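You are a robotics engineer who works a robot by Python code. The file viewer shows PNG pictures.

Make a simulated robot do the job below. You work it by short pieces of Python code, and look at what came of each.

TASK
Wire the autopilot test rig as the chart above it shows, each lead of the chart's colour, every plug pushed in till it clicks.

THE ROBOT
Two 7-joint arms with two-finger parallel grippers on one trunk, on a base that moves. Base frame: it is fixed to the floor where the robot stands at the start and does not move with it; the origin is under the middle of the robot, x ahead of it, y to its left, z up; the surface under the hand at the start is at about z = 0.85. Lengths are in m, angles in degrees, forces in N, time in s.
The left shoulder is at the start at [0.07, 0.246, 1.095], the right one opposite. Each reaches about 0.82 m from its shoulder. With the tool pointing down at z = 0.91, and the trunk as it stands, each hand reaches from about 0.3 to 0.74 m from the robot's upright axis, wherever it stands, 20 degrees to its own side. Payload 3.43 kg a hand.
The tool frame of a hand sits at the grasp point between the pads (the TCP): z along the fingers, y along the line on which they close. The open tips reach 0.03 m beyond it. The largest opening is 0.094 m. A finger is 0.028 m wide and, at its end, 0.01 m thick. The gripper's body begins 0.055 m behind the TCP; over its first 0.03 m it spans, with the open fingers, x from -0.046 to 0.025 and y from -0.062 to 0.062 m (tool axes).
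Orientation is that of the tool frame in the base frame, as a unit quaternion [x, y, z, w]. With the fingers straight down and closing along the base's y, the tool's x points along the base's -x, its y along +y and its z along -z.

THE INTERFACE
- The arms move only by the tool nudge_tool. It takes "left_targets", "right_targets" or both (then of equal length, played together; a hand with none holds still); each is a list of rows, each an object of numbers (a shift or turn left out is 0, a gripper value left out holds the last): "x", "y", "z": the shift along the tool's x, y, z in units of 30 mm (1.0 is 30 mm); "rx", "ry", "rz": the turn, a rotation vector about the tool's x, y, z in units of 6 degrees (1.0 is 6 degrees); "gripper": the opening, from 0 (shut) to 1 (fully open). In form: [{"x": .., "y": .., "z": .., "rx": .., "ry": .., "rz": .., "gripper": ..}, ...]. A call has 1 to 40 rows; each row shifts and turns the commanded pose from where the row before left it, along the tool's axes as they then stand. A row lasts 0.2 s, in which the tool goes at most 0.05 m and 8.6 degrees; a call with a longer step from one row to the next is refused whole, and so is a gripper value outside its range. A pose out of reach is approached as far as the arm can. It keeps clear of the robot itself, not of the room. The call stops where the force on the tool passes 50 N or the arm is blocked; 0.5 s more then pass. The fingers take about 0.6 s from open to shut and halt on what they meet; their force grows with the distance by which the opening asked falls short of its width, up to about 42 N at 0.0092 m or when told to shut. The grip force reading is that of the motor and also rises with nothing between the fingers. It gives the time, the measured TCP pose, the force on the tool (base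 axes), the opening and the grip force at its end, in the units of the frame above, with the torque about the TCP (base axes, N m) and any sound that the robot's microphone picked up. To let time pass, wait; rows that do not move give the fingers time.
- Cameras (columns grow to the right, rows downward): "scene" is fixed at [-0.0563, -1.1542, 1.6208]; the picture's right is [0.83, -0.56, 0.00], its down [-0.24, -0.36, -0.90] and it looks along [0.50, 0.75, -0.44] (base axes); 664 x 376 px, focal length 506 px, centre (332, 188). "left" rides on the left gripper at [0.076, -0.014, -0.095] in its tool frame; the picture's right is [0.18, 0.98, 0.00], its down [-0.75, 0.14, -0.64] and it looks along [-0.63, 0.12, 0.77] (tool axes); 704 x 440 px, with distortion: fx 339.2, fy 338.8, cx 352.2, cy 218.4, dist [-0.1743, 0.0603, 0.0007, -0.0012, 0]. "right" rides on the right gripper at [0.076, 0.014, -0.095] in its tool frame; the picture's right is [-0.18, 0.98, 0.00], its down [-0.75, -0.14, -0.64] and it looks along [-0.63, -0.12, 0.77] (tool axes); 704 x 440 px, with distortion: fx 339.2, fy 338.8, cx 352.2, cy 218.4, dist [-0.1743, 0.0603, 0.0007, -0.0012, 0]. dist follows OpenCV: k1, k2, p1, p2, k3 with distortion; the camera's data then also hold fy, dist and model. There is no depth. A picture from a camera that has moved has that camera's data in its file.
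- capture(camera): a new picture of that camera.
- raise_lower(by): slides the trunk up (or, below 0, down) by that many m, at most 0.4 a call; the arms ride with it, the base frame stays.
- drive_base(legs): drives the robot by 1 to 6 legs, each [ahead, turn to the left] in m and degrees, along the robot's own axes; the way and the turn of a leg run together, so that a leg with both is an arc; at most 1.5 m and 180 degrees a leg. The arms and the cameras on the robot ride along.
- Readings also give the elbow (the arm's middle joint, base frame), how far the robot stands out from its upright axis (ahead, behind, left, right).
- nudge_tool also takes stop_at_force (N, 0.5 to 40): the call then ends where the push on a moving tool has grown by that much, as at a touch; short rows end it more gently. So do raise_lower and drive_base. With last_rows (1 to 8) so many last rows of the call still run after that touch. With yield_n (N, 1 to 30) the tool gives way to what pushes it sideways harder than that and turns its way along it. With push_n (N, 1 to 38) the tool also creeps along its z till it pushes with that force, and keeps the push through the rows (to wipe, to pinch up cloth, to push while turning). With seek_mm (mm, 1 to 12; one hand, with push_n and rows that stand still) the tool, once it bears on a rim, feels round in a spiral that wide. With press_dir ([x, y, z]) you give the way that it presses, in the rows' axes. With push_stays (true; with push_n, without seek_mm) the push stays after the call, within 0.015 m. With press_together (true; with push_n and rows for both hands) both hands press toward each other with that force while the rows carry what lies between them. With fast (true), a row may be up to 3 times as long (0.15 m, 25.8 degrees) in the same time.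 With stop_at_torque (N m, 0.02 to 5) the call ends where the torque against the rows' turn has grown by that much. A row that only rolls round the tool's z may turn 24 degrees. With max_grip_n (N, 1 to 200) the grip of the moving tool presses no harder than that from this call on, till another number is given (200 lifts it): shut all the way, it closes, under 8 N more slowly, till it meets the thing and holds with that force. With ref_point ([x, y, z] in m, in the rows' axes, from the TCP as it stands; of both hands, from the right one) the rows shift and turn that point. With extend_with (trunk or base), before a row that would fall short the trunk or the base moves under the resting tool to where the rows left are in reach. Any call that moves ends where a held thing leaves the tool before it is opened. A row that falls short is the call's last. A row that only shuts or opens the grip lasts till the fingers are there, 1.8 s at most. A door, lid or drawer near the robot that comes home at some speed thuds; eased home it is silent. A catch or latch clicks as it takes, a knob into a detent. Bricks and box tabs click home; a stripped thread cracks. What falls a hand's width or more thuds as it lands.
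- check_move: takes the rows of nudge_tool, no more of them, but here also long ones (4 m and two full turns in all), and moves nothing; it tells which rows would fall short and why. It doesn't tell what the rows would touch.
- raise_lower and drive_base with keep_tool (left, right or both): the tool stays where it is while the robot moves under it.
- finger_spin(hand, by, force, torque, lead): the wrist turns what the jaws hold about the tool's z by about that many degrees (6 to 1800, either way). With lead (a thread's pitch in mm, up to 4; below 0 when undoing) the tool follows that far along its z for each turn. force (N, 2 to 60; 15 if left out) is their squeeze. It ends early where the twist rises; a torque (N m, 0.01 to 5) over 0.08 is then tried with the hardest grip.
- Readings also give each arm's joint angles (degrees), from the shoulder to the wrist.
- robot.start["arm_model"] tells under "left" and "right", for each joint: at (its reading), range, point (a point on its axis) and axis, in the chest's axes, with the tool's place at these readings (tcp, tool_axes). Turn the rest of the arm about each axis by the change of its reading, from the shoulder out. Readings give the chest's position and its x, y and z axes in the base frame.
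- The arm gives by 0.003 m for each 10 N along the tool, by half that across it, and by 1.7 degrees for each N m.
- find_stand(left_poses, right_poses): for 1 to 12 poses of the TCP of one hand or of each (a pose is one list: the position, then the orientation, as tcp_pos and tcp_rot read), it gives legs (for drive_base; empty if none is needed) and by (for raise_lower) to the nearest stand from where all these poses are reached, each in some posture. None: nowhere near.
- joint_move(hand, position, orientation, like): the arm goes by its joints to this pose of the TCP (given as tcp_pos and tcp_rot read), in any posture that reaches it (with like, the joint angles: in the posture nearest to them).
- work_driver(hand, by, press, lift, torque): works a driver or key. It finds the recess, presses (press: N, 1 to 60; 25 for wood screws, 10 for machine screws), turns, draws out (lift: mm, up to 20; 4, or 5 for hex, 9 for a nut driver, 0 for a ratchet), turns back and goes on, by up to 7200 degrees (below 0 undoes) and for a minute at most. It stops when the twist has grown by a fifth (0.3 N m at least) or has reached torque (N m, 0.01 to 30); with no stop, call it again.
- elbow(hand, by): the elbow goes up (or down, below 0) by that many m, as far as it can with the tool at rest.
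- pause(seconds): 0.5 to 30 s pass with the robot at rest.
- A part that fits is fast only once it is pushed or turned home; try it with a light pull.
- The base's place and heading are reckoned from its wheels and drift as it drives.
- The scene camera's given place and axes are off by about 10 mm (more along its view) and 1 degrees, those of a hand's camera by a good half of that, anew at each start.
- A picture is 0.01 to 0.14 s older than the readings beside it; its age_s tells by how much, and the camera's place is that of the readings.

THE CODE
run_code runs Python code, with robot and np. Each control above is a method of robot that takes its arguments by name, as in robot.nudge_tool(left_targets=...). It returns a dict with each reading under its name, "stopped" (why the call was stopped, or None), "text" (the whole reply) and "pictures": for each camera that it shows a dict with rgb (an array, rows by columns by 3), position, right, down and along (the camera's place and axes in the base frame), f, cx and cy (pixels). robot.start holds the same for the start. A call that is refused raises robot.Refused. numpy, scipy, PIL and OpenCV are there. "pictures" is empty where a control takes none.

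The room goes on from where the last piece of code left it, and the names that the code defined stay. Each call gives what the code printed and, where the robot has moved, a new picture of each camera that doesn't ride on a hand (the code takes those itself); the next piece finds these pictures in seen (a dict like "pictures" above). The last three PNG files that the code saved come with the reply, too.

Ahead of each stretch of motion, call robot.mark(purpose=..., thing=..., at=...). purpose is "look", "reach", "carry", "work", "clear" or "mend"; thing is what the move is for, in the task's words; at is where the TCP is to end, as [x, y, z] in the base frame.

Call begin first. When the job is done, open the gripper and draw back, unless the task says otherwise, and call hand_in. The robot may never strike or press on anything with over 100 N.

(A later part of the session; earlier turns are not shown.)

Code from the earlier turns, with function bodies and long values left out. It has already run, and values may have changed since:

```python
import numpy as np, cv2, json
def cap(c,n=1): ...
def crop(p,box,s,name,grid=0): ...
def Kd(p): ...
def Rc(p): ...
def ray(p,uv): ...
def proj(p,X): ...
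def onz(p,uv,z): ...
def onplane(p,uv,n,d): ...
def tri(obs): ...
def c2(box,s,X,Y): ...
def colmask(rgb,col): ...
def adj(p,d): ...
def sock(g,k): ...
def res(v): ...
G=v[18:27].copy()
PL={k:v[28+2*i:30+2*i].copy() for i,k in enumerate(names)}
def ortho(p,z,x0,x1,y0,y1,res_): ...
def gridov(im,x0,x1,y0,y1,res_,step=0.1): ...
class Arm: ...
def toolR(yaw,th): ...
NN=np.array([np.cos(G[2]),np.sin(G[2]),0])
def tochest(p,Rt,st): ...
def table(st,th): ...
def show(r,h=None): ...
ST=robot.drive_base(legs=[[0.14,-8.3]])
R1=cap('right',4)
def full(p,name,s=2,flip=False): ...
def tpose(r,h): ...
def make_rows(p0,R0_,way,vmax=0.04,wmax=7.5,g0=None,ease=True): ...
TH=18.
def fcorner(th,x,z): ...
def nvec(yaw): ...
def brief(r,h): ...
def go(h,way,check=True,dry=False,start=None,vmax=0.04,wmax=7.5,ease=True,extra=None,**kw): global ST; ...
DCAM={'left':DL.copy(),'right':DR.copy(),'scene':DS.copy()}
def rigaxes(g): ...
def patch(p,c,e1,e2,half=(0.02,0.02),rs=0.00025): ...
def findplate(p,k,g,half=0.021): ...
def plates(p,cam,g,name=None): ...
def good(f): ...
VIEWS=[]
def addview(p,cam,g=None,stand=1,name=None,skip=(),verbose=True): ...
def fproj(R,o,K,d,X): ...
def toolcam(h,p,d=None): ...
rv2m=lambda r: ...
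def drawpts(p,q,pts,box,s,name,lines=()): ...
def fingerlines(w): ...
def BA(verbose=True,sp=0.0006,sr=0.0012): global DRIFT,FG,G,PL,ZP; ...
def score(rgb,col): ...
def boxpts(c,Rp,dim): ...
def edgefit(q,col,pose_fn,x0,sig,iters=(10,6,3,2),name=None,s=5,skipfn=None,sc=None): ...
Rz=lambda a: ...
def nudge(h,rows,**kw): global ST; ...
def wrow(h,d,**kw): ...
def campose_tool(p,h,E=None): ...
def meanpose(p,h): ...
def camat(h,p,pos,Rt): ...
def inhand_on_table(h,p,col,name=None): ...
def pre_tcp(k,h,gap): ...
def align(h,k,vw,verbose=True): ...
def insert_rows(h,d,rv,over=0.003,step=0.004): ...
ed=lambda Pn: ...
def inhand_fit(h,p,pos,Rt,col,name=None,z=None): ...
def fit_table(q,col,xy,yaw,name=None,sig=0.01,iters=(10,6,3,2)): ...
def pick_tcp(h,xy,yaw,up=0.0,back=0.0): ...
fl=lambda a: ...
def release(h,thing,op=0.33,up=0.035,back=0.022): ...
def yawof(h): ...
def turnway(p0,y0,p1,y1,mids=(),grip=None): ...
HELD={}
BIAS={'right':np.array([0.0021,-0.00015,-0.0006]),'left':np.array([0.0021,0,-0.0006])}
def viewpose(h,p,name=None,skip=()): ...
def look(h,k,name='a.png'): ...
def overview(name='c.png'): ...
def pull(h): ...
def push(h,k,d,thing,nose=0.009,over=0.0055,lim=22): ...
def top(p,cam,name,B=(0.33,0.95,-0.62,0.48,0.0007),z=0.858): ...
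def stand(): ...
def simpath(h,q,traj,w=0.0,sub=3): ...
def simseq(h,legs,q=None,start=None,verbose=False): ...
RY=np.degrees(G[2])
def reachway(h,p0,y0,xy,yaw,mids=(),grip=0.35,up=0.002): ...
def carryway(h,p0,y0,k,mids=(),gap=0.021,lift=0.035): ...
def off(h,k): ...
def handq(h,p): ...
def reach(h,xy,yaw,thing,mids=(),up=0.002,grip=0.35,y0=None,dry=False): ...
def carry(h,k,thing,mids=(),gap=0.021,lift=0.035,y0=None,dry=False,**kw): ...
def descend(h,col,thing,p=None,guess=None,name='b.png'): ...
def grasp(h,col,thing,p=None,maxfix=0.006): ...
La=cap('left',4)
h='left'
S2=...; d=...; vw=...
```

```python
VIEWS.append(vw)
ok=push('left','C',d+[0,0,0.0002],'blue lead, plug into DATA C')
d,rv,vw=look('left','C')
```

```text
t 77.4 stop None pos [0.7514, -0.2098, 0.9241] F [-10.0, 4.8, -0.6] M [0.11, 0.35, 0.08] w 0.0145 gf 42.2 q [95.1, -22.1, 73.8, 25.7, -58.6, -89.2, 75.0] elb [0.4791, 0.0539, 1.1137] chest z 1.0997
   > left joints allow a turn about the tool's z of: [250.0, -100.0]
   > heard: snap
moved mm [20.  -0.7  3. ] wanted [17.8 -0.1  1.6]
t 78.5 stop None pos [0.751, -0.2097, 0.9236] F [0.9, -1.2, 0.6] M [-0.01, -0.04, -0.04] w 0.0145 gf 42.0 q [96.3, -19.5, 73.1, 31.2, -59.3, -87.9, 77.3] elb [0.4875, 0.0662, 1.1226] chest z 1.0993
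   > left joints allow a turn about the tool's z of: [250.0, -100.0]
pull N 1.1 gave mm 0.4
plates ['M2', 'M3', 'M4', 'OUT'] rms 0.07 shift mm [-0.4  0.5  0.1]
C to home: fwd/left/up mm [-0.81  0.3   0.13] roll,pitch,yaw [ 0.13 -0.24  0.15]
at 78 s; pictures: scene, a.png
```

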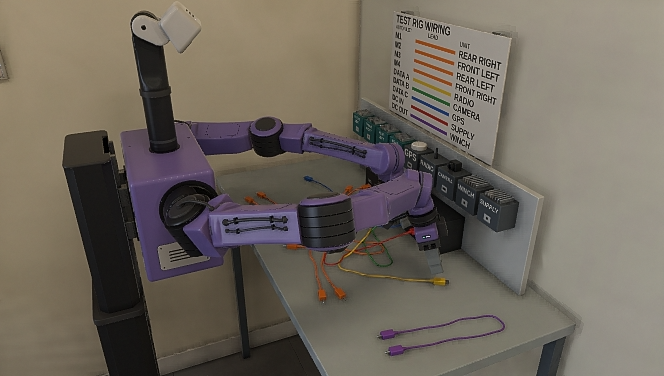

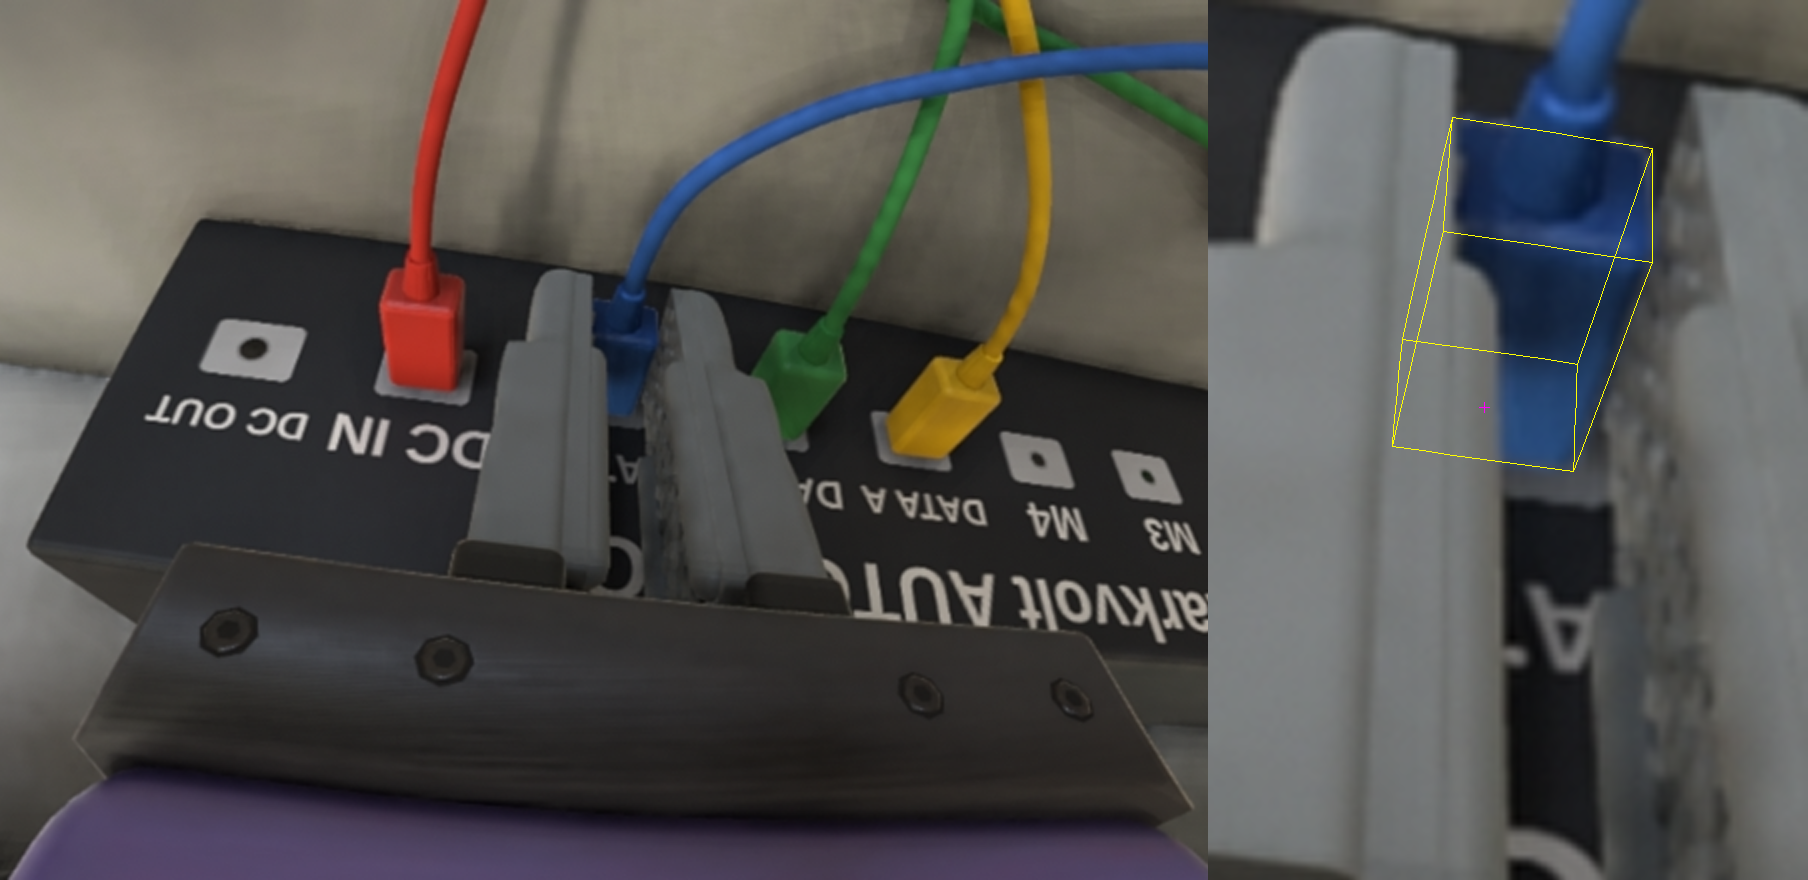

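```python
VIEWS.append(vw);BIAS['left']=np.array([0.0032,0.0,-0.0016])
def pull(h):
    n,t=rigaxes(G);F=-np.array(ST[h+'_wrist_force'])@n;back=float(np.clip((F+4)*0.00047,0.003,0.011));p1=tpose(ST,h)[0]
    r=nudge(h,[wrow(h,-n*back/2),wrow(h,-n*back/2),{},{}])
    Fp=float(np.array(r[h+'_wrist_force'])@n);gave=float((p1-tpose(ST,h)[0])@n*1000)
    print('pull N',round(Fp,1),'gave mm',round(gave,1));return Fp,gave
h='left';p0=tpose(ST,h)[0];n,t=rigaxes(G)
tgt=np.array([0.585,0.15,1.19])
robot.mark(purpose='clear',thing='blue lead at DATA C',at=fl(tgt))
nudge(h,[{'gripper':0.32}])
r=go(h,[(p0-n*0.018+[0,0,0.035],toolR(RY,TH)),(np.array([0.67,-0.10,1.05]),toolR(RY,12)),(tgt,toolR(RY,3))])
L3=cap('left',5);full(L3,'a.png',flip=True);top(L3,'left','b.png')
```

```text
t 79.2 stop None pos [0.748, -0.2082, 0.9229] F [0.4, -0.6, -0.3] M [-0.03, 0.01, -0.01] w 0.0299 gf 0.0 q [96.4, -19.3, 73.0, 31.7, -59.3, -87.8, 77.6] elb [0.4859, 0.0668, 1.1213] chest z 1.0993
   > left joints allow a turn about the tool's z of: [250.0, -100.0]
14 rows; err mm [ 4.1 -0.4  1. ] deg [-0.12  0.14 -0.17]
t 82.6 stop None pos [0.5891, 0.1496, 1.191] F [-0.5, 0.4, 0.8] M [0.02, -0.03, -0.03] w 0.0299 gf 0.1 q [141.8, 50.7, 74.7, 101.1, -4.4, -135.8, 102.0] elb [0.4055, 0.4094, 1.2575] chest z 1.0992
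   > left joints allow a turn about the tool's z of: [300.0, -100.0]
at 83 s; pictures: scene, a.png, b.png
```

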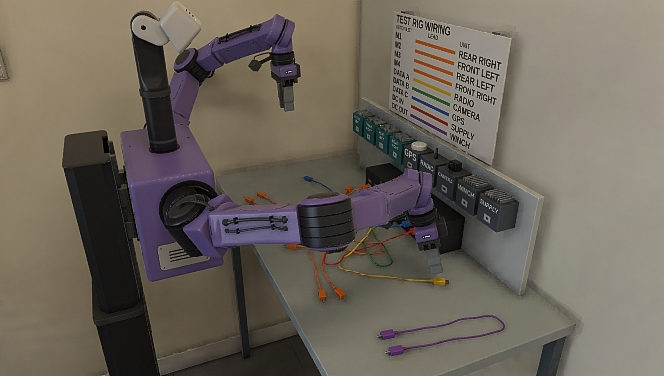

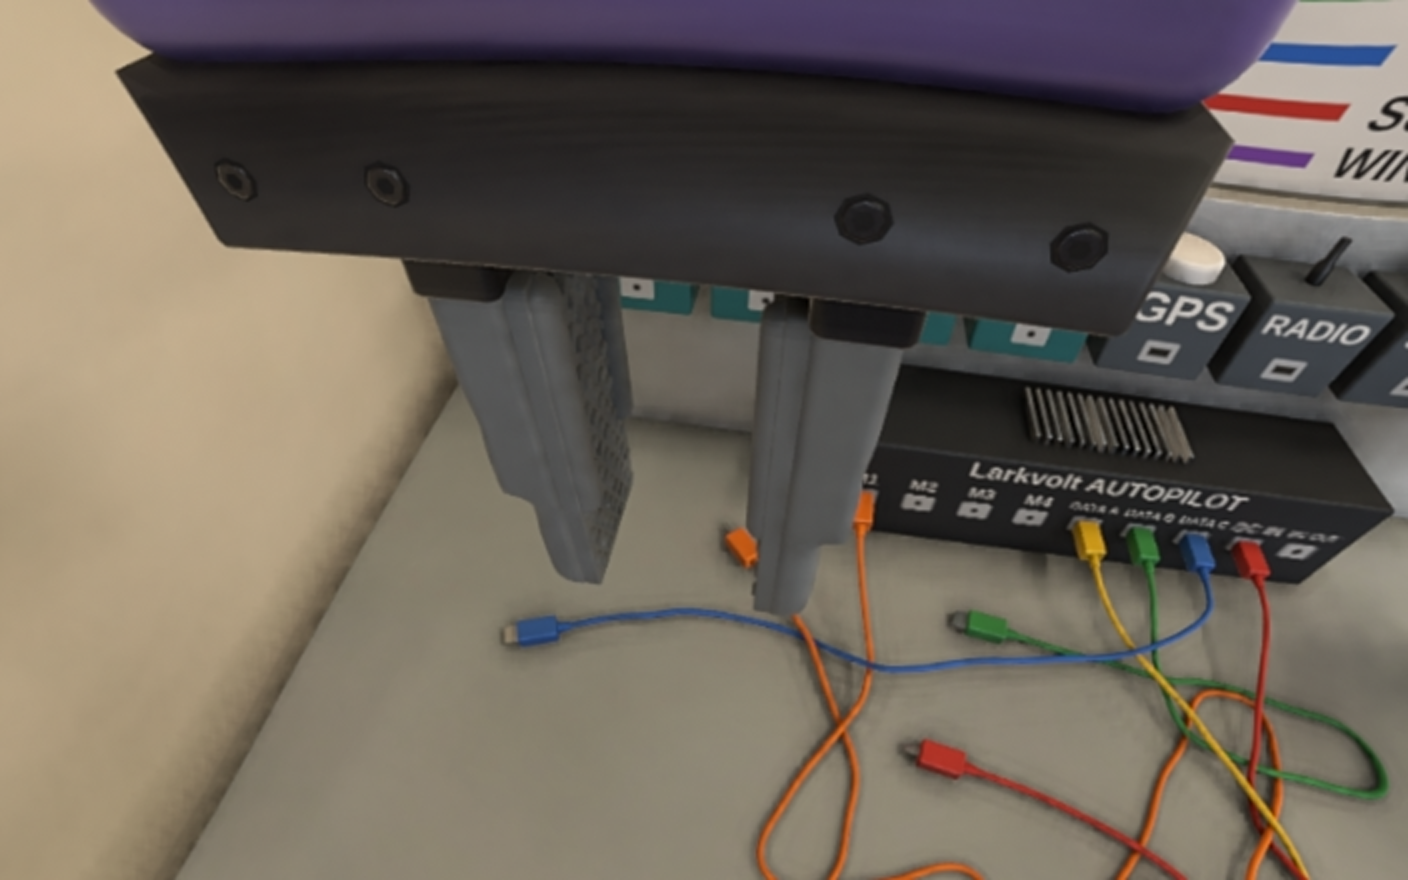

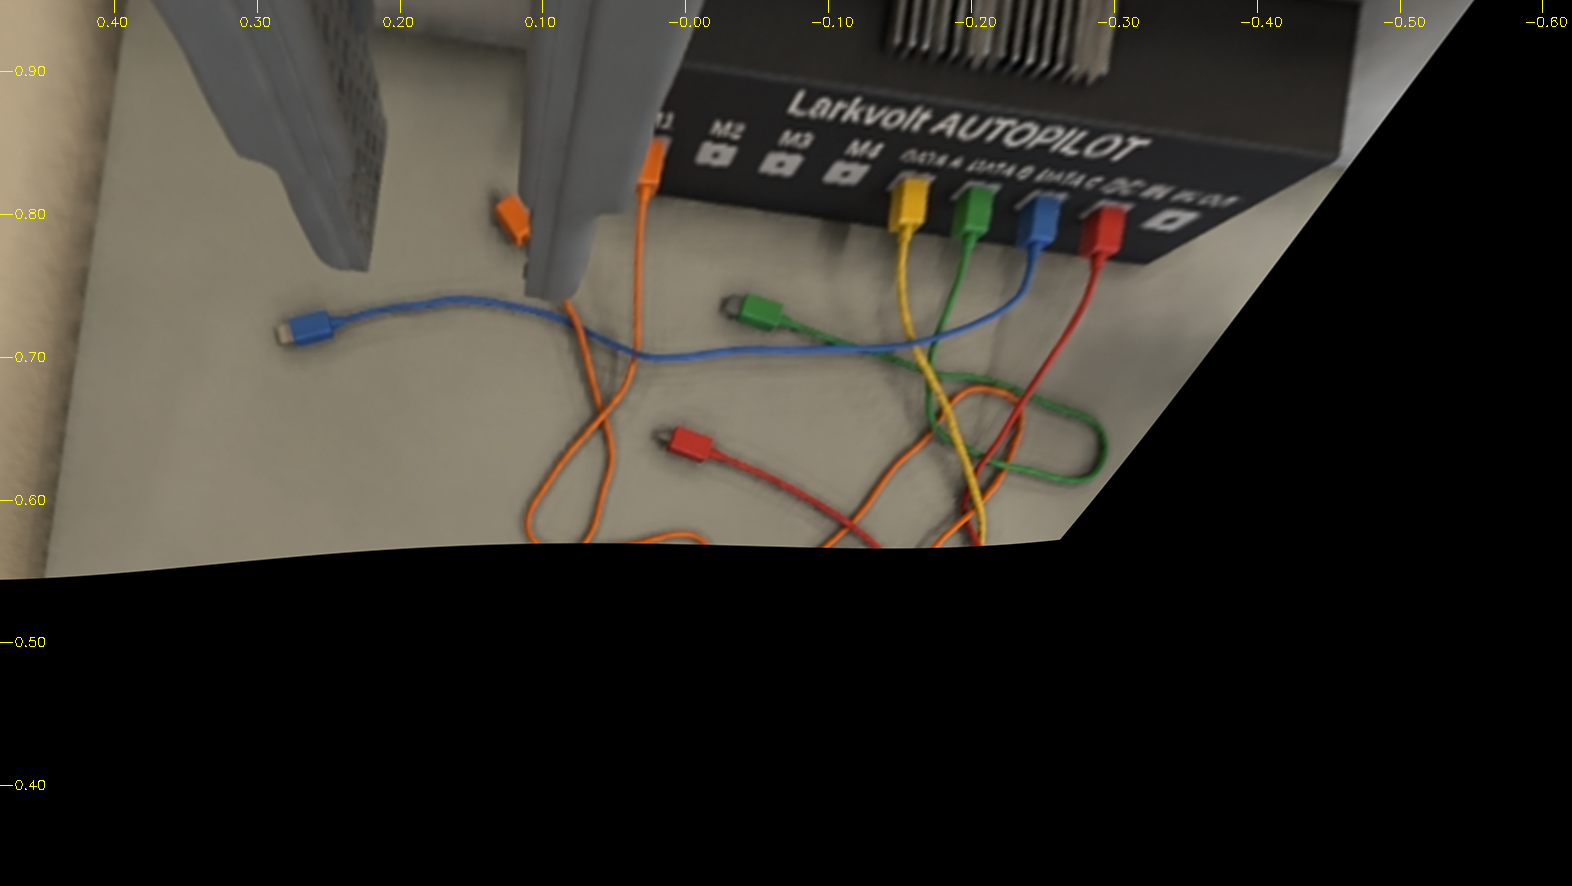

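```python
print(ST['stands out'])
h='right'
if descend(h,'yellow','yellow lead, second plug'):
    p=grasp(h,'yellow','yellow lead, second plug')
    if p is not None:
        r=carry(h,'RADIO','yellow lead, second plug to RADIO',[(0.70,-0.31,1.025)],gap=0.021,lift=0.05)
        if r:d,rv,vw=look(h,'RADIO');L3=cap('left',4);full(L3,'c.png',flip=True)
```

```text
[0.628, 0.272, 0.525, 0.532]
plug [  0.6976  -0.4196 -40.2393] 0.38 45
4 rows; err mm [ 0.5 -1.2 -0.1] deg [ 0.1  -0.06 -0.14]
t 83.8 stop None pos [0.6874, -0.4118, 0.8852] F [0.8, 0.5, -0.1] M [0.0, -0.01, -0.02] w 0.0328 gf 0.1 q [110.9, 49.4, 56.1, 90.3, -71.9, -78.5, 95.6] elb [0.3418, -0.4902, 1.1566] chest z 1.099
   > right joints allow a turn about the tool's z of: [80.0, -270.0]
plug [  0.6972  -0.4196 -40.3555] res 0.24 50 fix mm [-1.7  1.2 -0.6] dyaw 0.0
t 84.8 stop None pos [0.6867, -0.4105, 0.8844] F [0.4, -1.2, 1.4] M [0.01, -0.06, 0.01] w 0.0146 gf 42.2 q [111.2, 49.6, 55.9, 91.0, -72.1, -78.5, 96.2] elb [0.3407, -0.4945, 1.1623] chest z 1.099
   > right joints allow a turn about the tool's z of: [160.0, -270.0]
in hand (fwd,left,up) mm [ 14.6  -0.4 -25.3] rot [-0.15  0.08 -0.88] L,W [26.2 14. ] res 0.25 40
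12 rows; err mm [-0.4 -0.2 -0.6] deg [-0.1   0.01  0.09]
t 87.8 stop None pos [0.7685, -0.2113, 1.058] F [-0.4, 0.2, -0.2] M [0.0, 0.0, 0.03] w 0.0146 gf 41.9 q [115.6, 19.6, 72.0, 65.4, -48.4, -94.8, 72.0] elb [0.4194, -0.3689, 1.2102] chest z 1.098
   > right joints allow a turn about the tool's z of: [140.0, -260.0]
plates ['OUT', 'GPS', 'CAMERA', 'WINCH'] rms 0.08 shift mm [ 0.8 -0.5 -0.2]
RADIO to home: fwd/left/up mm [17.72  0.28  0.31] roll,pitch,yaw [-0.1   0.01 -0.  ]
at 88 s; pictures: scene, b.png, a.png, c.png
```

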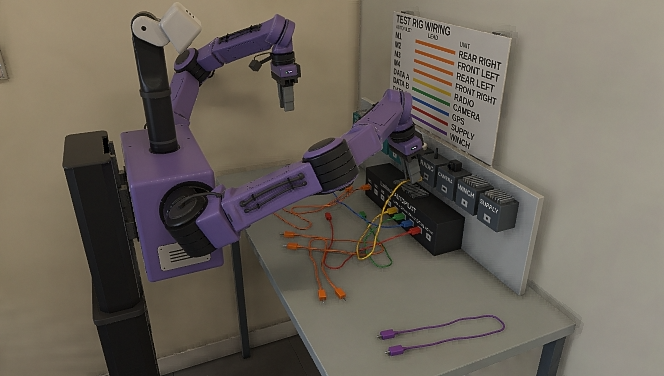

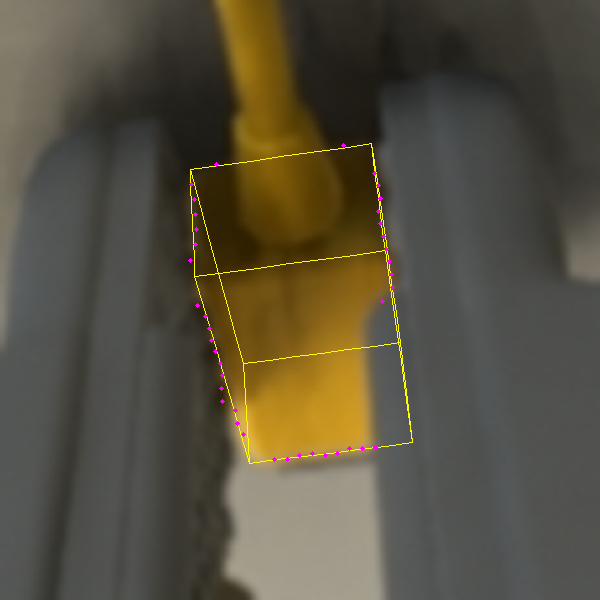

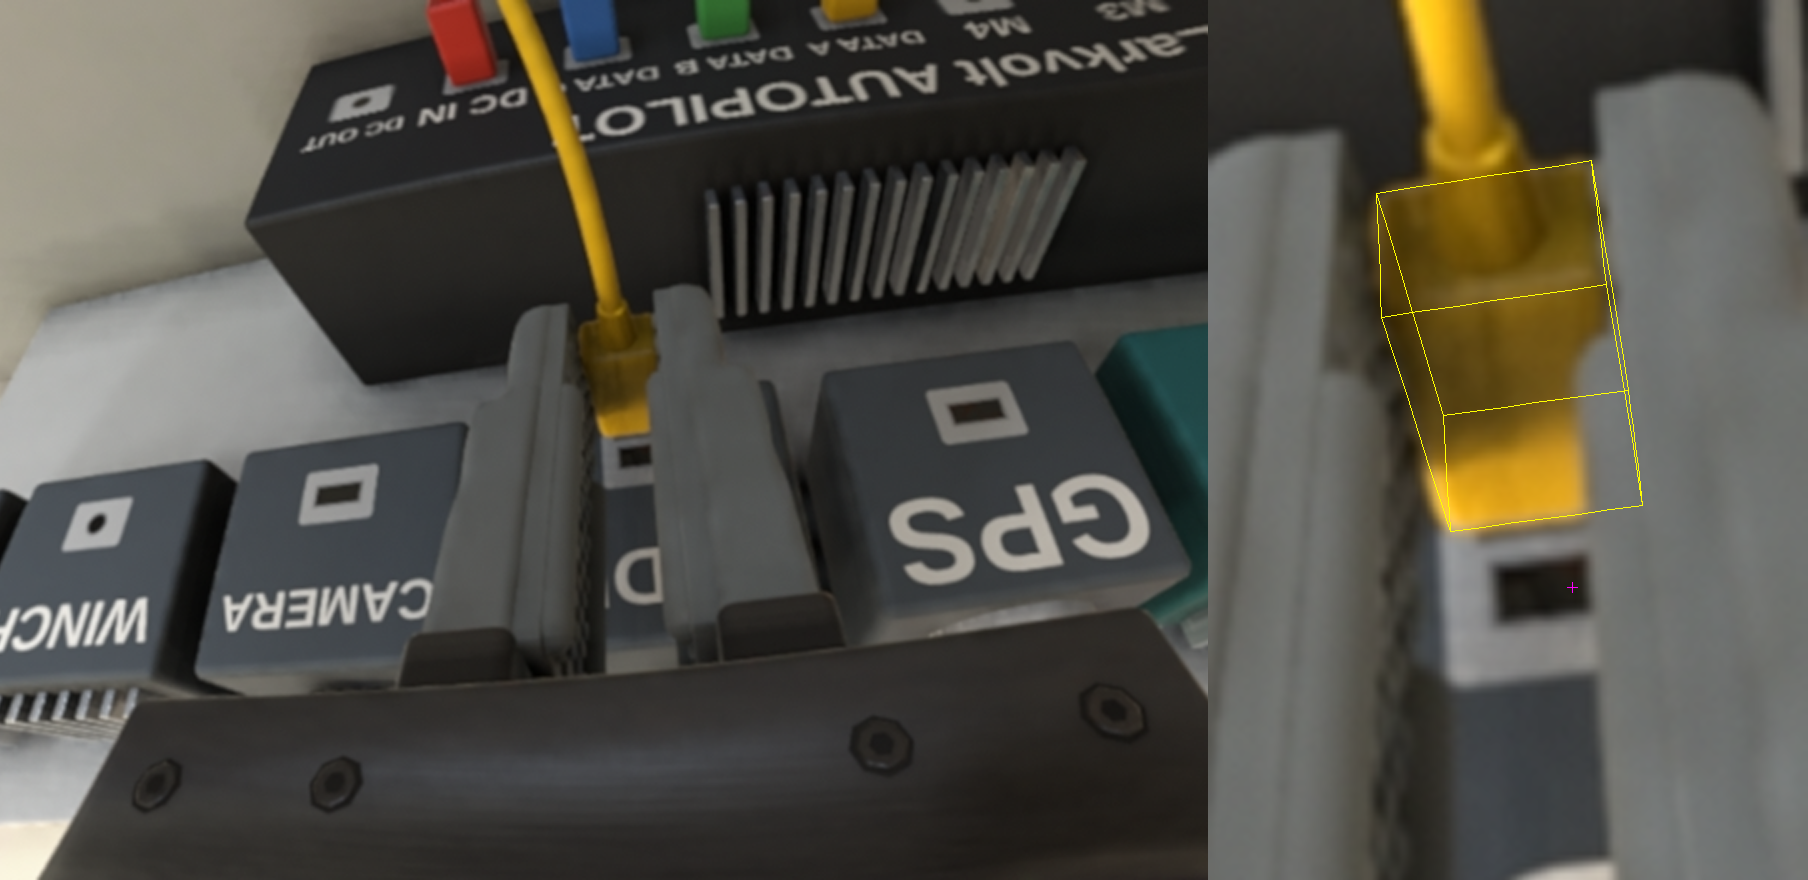

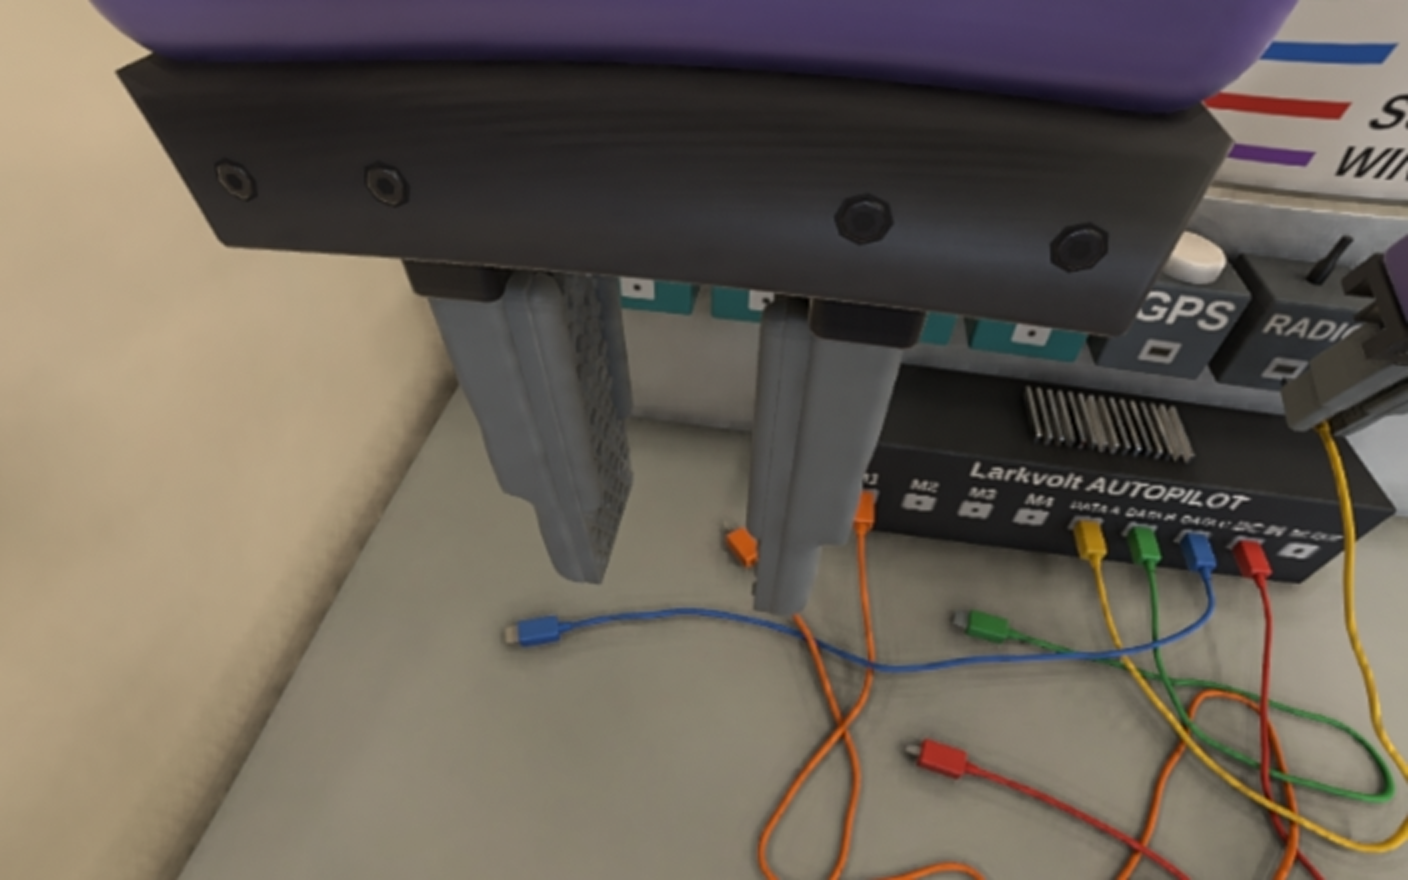

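```python
VIEWS.append(vw)
ok=push('right','RADIO',d,'yellow lead, plug into RADIO')
d,rv,vw=look('right','RADIO')
S2=cap('scene',5);q=top(S2,'scene','c.png');crop(S2,(150,300,350,376),7,'b.png',10)
def yprime(X):
    return float((np.array(X)[:2]-[0.1364,-0.0089])@np.array([0.1409,0.990]))
SQ=q
print('corner',[ (onplane(q,(359.5,v_),NN,NN@np.array([1.0,0.395,0])).round(3)) for v_ in(20,60)])
```

```text
t 90.5 stop None pos [0.7865, -0.2124, 1.058] F [-11.0, 0.1, 0.4] M [-0.07, 0.31, -0.08] w 0.0146 gf 41.8 q [113.7, 15.0, 72.0, 56.1, -46.8, -96.1, 67.9] elb [0.4309, -0.3483, 1.2072] chest z 1.0985
   > right joints allow a turn about the tool's z of: [140.0, -250.0]
   > heard: snap
moved mm [18.   1.5  0. ] wanted [17.7  0.3  0.3]
t 91.3 stop None pos [0.7865, -0.2127, 1.0588] F [3.4, -1.3, 2.9] M [-0.06, -0.17, -0.02] w 0.0146 gf 42.1 q [114.5, 16.4, 71.6, 59.0, -47.9, -94.5, 68.9] elb [0.4272, -0.3527, 1.2098] chest z 1.0978
   > right joints allow a turn about the tool's z of: [140.0, -250.0]
pull N 3.6 gave mm -0.0
plates ['OUT', 'GPS', 'CAMERA', 'WINCH'] rms 0.03 shift mm [-0.2 -0.2 -0.1]
RADIO to home: fwd/left/up mm [ 0.23 -0.4  -0.56] roll,pitch,yaw [-0.18 -0.38 -0.08]
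corner [array([0.995, 0.359, 1.357]), array([0.994, 0.353, 1.221])]
at 91 s; pictures: scene, a.png, c.png, b.png
```

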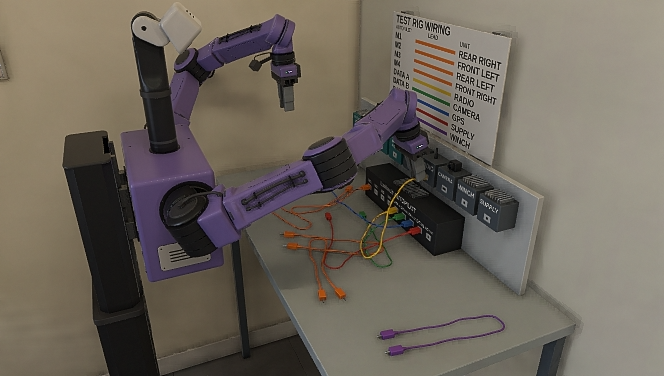

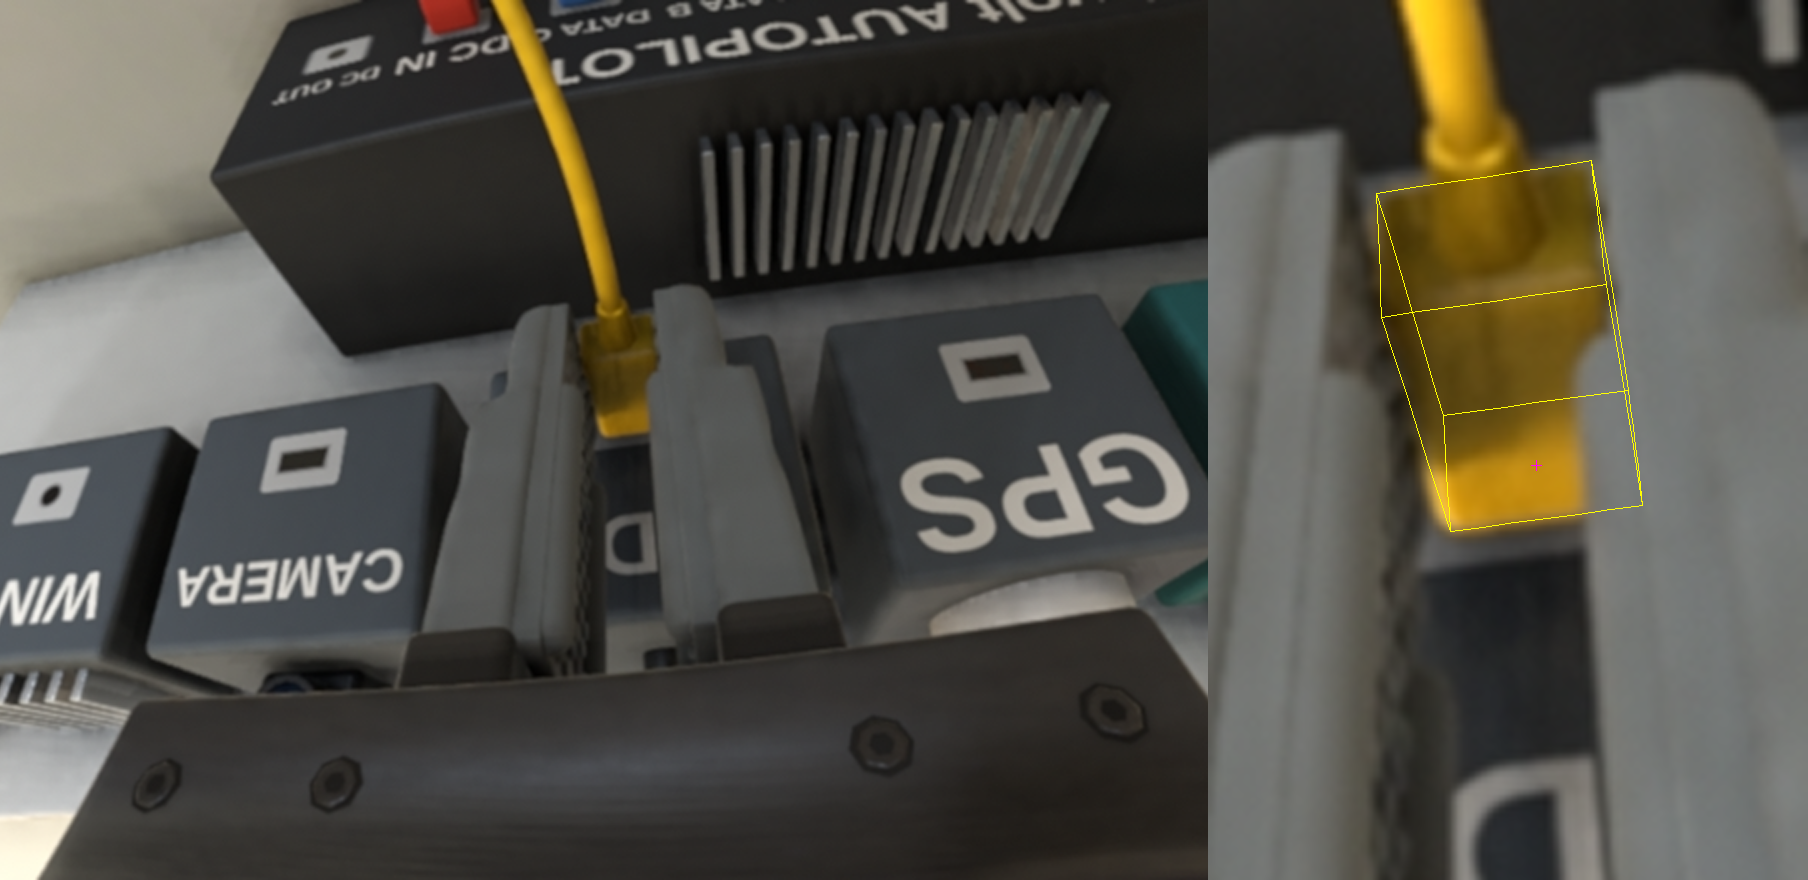

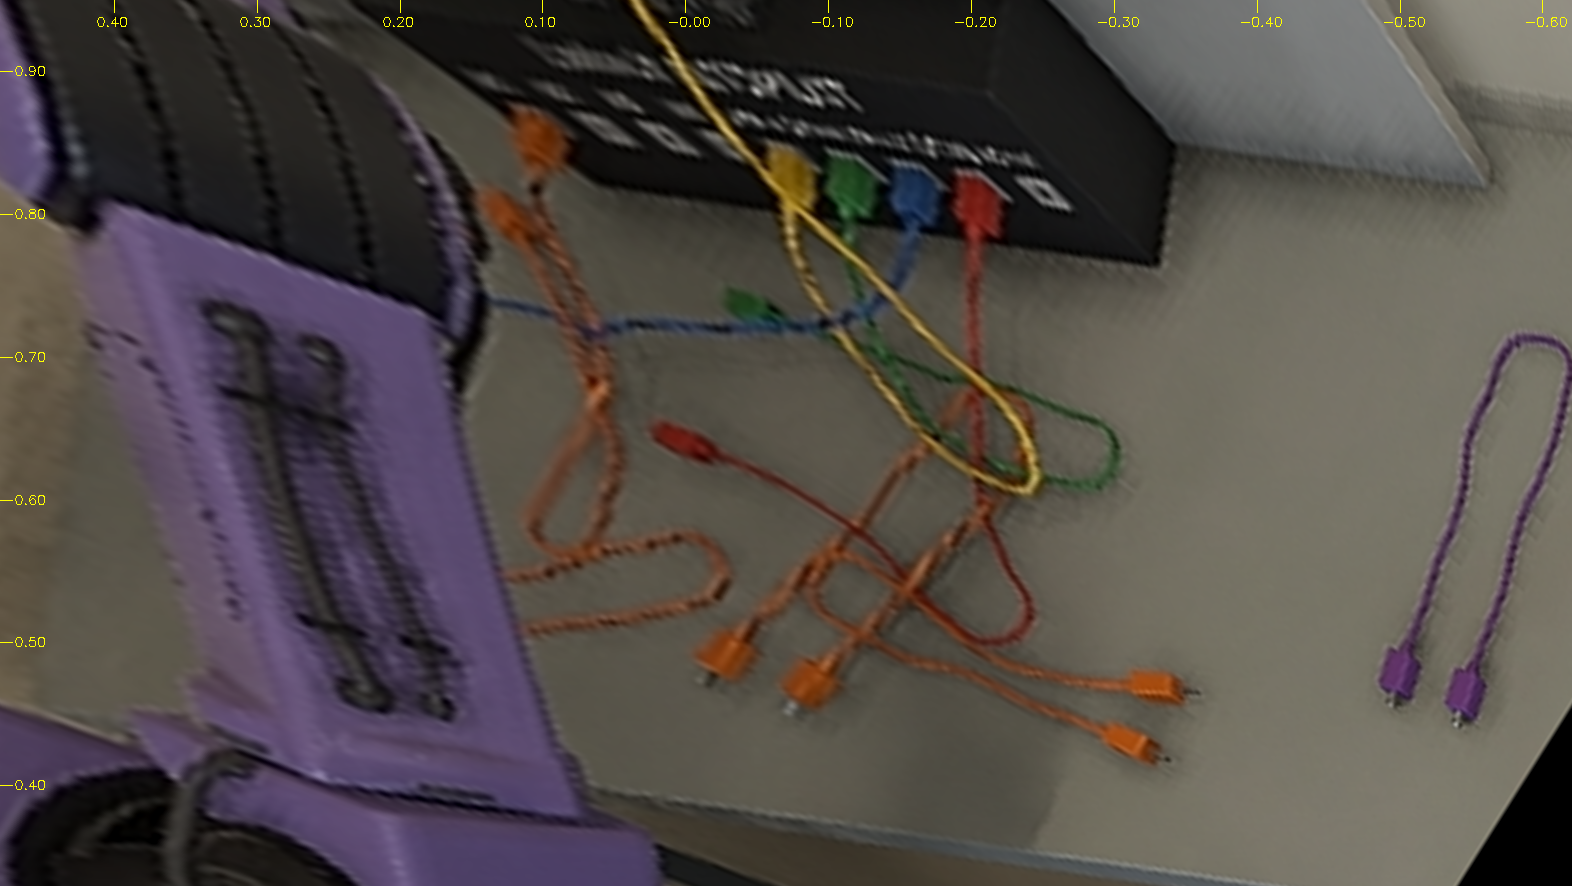

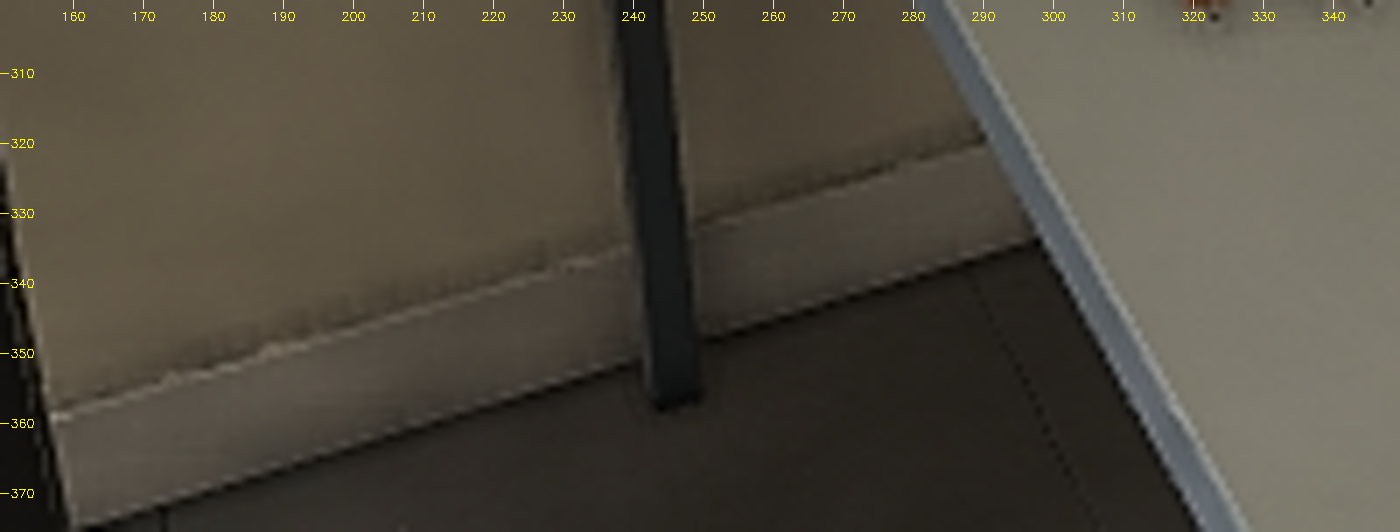

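```python
VIEWS.append(vw);BIAS['right']=np.array([0.003,-0.0003,-0.0014])
for uv in((170,372.6),(235,352.6),(295,334.5)):X=onz(SQ,uv,0);print('skirting',X,round(yprime(X),3))
X=onz(SQ,(247,358),0);print('leg',X,yprime(X))
h='right'
release(h,'yellow lead at RADIO',up=0.03,back=0.025)
x,e,n_,im=fit_table(adj(R1,DCAM['right']+VIEWS[3]['E']),'purple',PL['p1'],166,iters=(4,3,2));print(x,e,n_)
r=reach(h,x[:2],x[2],'purple lead, first plug',mids=[(0.66,-0.39,1.05)],up=0.04)
Ra=cap(h,4);full(Ra,'a.png')
```

```text
skirting [0.1907 0.5299 0.    ] 0.541
skirting [0.462  0.4917 0.    ] 0.541
skirting [0.7353 0.451  0.    ] 0.54
leg [0.4932 0.4345 0.    ] 0.48925650426907286
t 93.3 stop None pos [0.7591, -0.2095, 1.0881] F [-0.1, -0.3, 0.2] M [0.0, 0.0, 0.0] w 0.0311 gf 0.0 q [119.6, 19.2, 70.8, 65.5, -44.2, -97.4, 72.8] elb [0.4121, -0.3697, 1.2306] chest z 1.0988
   > right joints allow a turn about the tool's z of: [140.0, -260.0]
[  0.4778  -0.5006 164.5419] 0.16967786696324336 14
25 rows; err mm [-0.4  1.2 -2.2] deg [ 0.17 -0.37 -0.06]
t 98.8 stop None pos [0.4937, -0.504, 0.9228] F [-0.1, -0.7, -1.3] M [0.03, -0.01, 0.03] w 0.0328 gf 0.1 q [88.0, 79.8, 93.4, 98.3, -30.0, -136.8, -101.0] elb [0.2125, -0.5504, 1.0923] chest z 1.0966
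   > right joints allow a turn about the tool's z of: [280.0, -70.0]
at 99 s; pictures: scene, a.png
```

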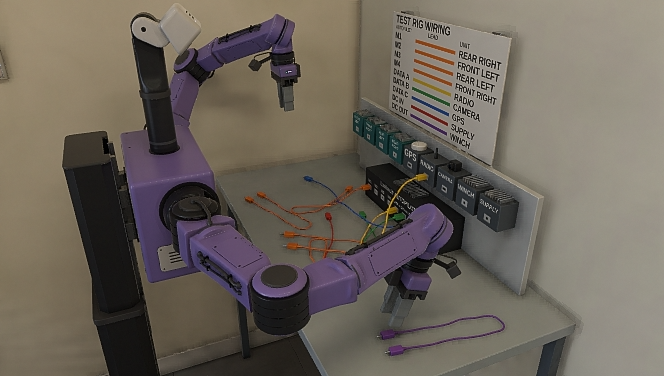

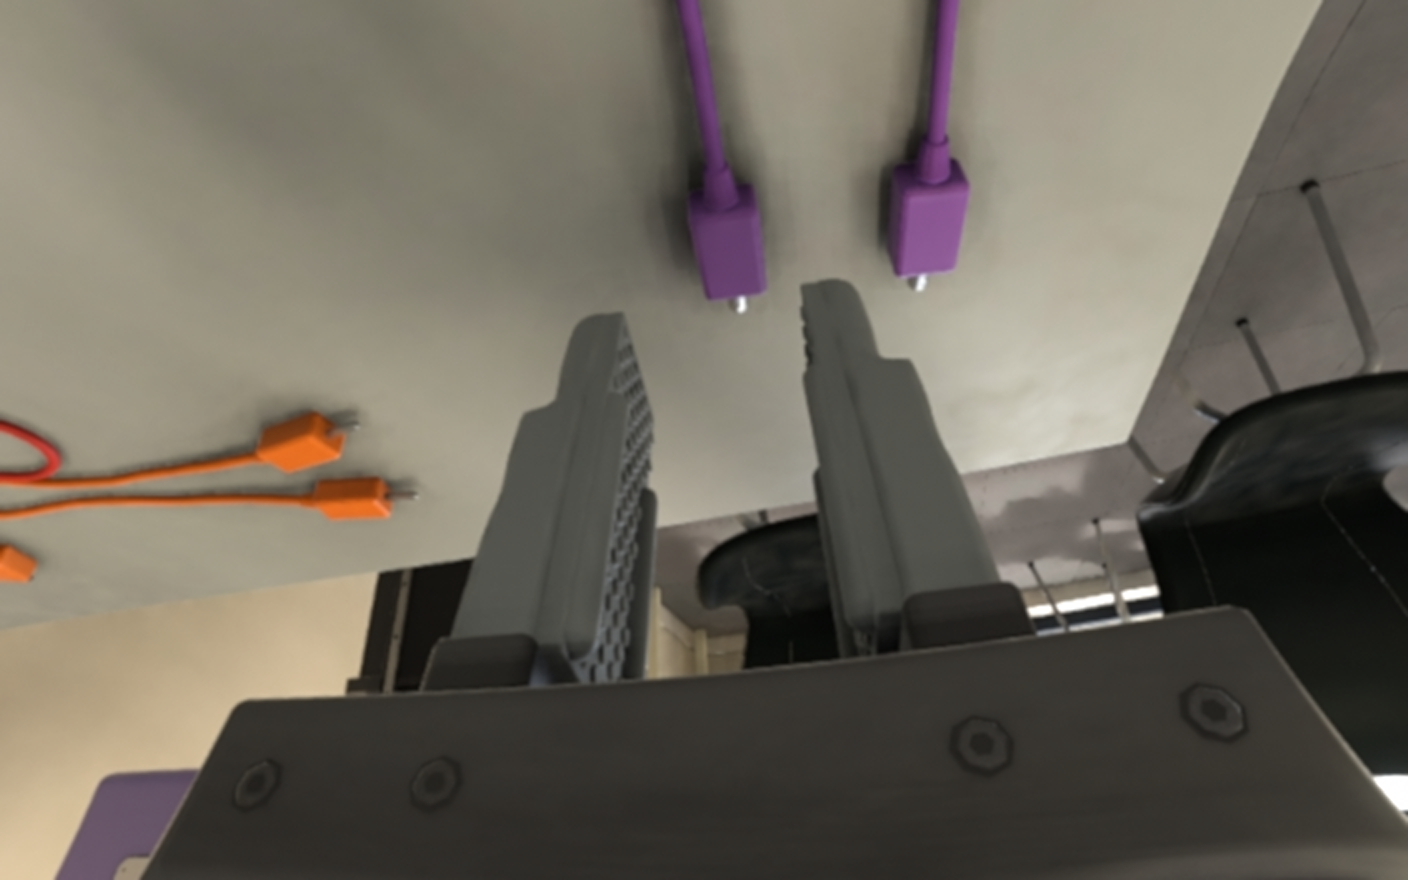

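```python
h='right'
if descend(h,'purple','purple lead, first plug',Ra):
    p=grasp(h,'purple','purple lead, first plug')
    if p is not None:
        r=carry(h,'OUT','purple lead, first plug to DC OUT',[(0.60,-0.43,0.975),(0.685,-0.345,0.95)],gap=0.021,lift=0.04)
        if r:d,rv,vw=look(h,'OUT');S2=cap('scene',4);top(S2,'scene','c.png')
```

```text
plug [  0.4813  -0.5033 163.8654] 0.51 45
poor fit
at 99 s; pictures: b.png
```

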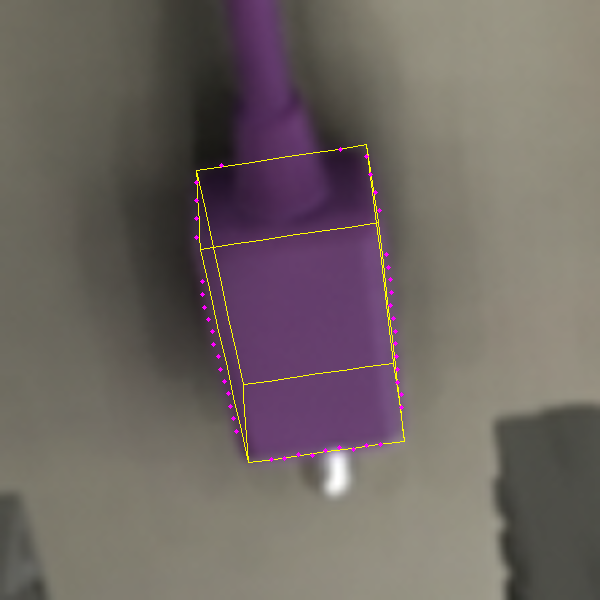

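```python
def fit_table(q,col,xy,yaw,name=None,sig=0.01,iters=(10,6,3,2)):
    z=G[3]-0.0365
    fn=lambda x:(np.array([x[0],x[1],z]),Rz(x[2]),np.array([0.0258,x[3],0.0105]))
    x,e,n_,im=edgefit(q,col,fn,[xy[0],xy[1],yaw,0.015],np.array([sig,sig,12,0.0004]),iters=iters,name=name)
    return x[:3],e,n_,im
h='right'
if descend(h,'purple','purple lead, first plug',Ra):
    p=grasp(h,'purple','purple lead, first plug')
    if p is not None:
        r=carry(h,'OUT','purple lead, first plug to DC OUT',[(0.60,-0.43,0.975),(0.685,-0.345,0.95)],gap=0.021,lift=0.04)
        if r:d,rv,vw=look(h,'OUT');S2=cap('scene',4);top(S2,'scene','c.png')
```

```text
plug [  0.4813  -0.5032 163.5689] 0.24 46
4 rows; err mm [-1.7  1.   1.4] deg [0.16 0.58 0.01]
t 99.9 stop None pos [0.493, -0.5062, 0.8867] F [0.2, 0.3, -0.1] M [0.0, 0.01, 0.0] w 0.0328 gf 0.0 q [84.3, 79.0, 91.7, 96.9, -36.7, -129.3, -106.5] elb [0.2189, -0.5489, 1.0905] chest z 1.0966
   > right joints allow a turn about the tool's z of: [280.0, -70.0]
plug [  0.4802  -0.5025 164.3646] res 0.1 49 fix mm [-0.1 -1.  -2.3] dyaw 0.8
t 101.0 stop None pos [0.4925, -0.5063, 0.8834] F [0.4, 1.1, 0.4] M [0.0, -0.01, 0.02] w 0.0142 gf 42.6 q [84.0, 79.2, 91.8, 97.3, -37.8, -128.2, -107.2] elb [0.2141, -0.5501, 1.0901] chest z 1.0966
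   > right joints allow a turn about the tool's z of: [280.0, -70.0]
in hand (fwd,left,up) mm [ 12.6  -0.3 -24.4] rot [-0.24  0.08  0.11] L,W [25.8 13.6] res 0.24 39
26 rows; err mm [ 3.6 -1.5 -0. ] deg [0.17 0.35 0.01]
t 106.7 stop None pos [0.7279, -0.2909, 0.9218] F [0.7, -0.3, 0.0] M [0.04, 0.0, 0.02] w 0.0142 gf 42.0 q [100.6, 40.1, 76.5, 86.5, -69.9, -84.9, 72.5] elb [0.3849, -0.4567, 1.1337] chest z 1.0977
   > right joints allow a turn about the tool's z of: [100.0, -250.0]
no plates
OUT to home: fwd/left/up mm [14.09  0.21 -0.52] roll,pitch,yaw [ 0.15  0.34 -0.02]
at 107 s; pictures: scene, b.png, a.png, c.png
```

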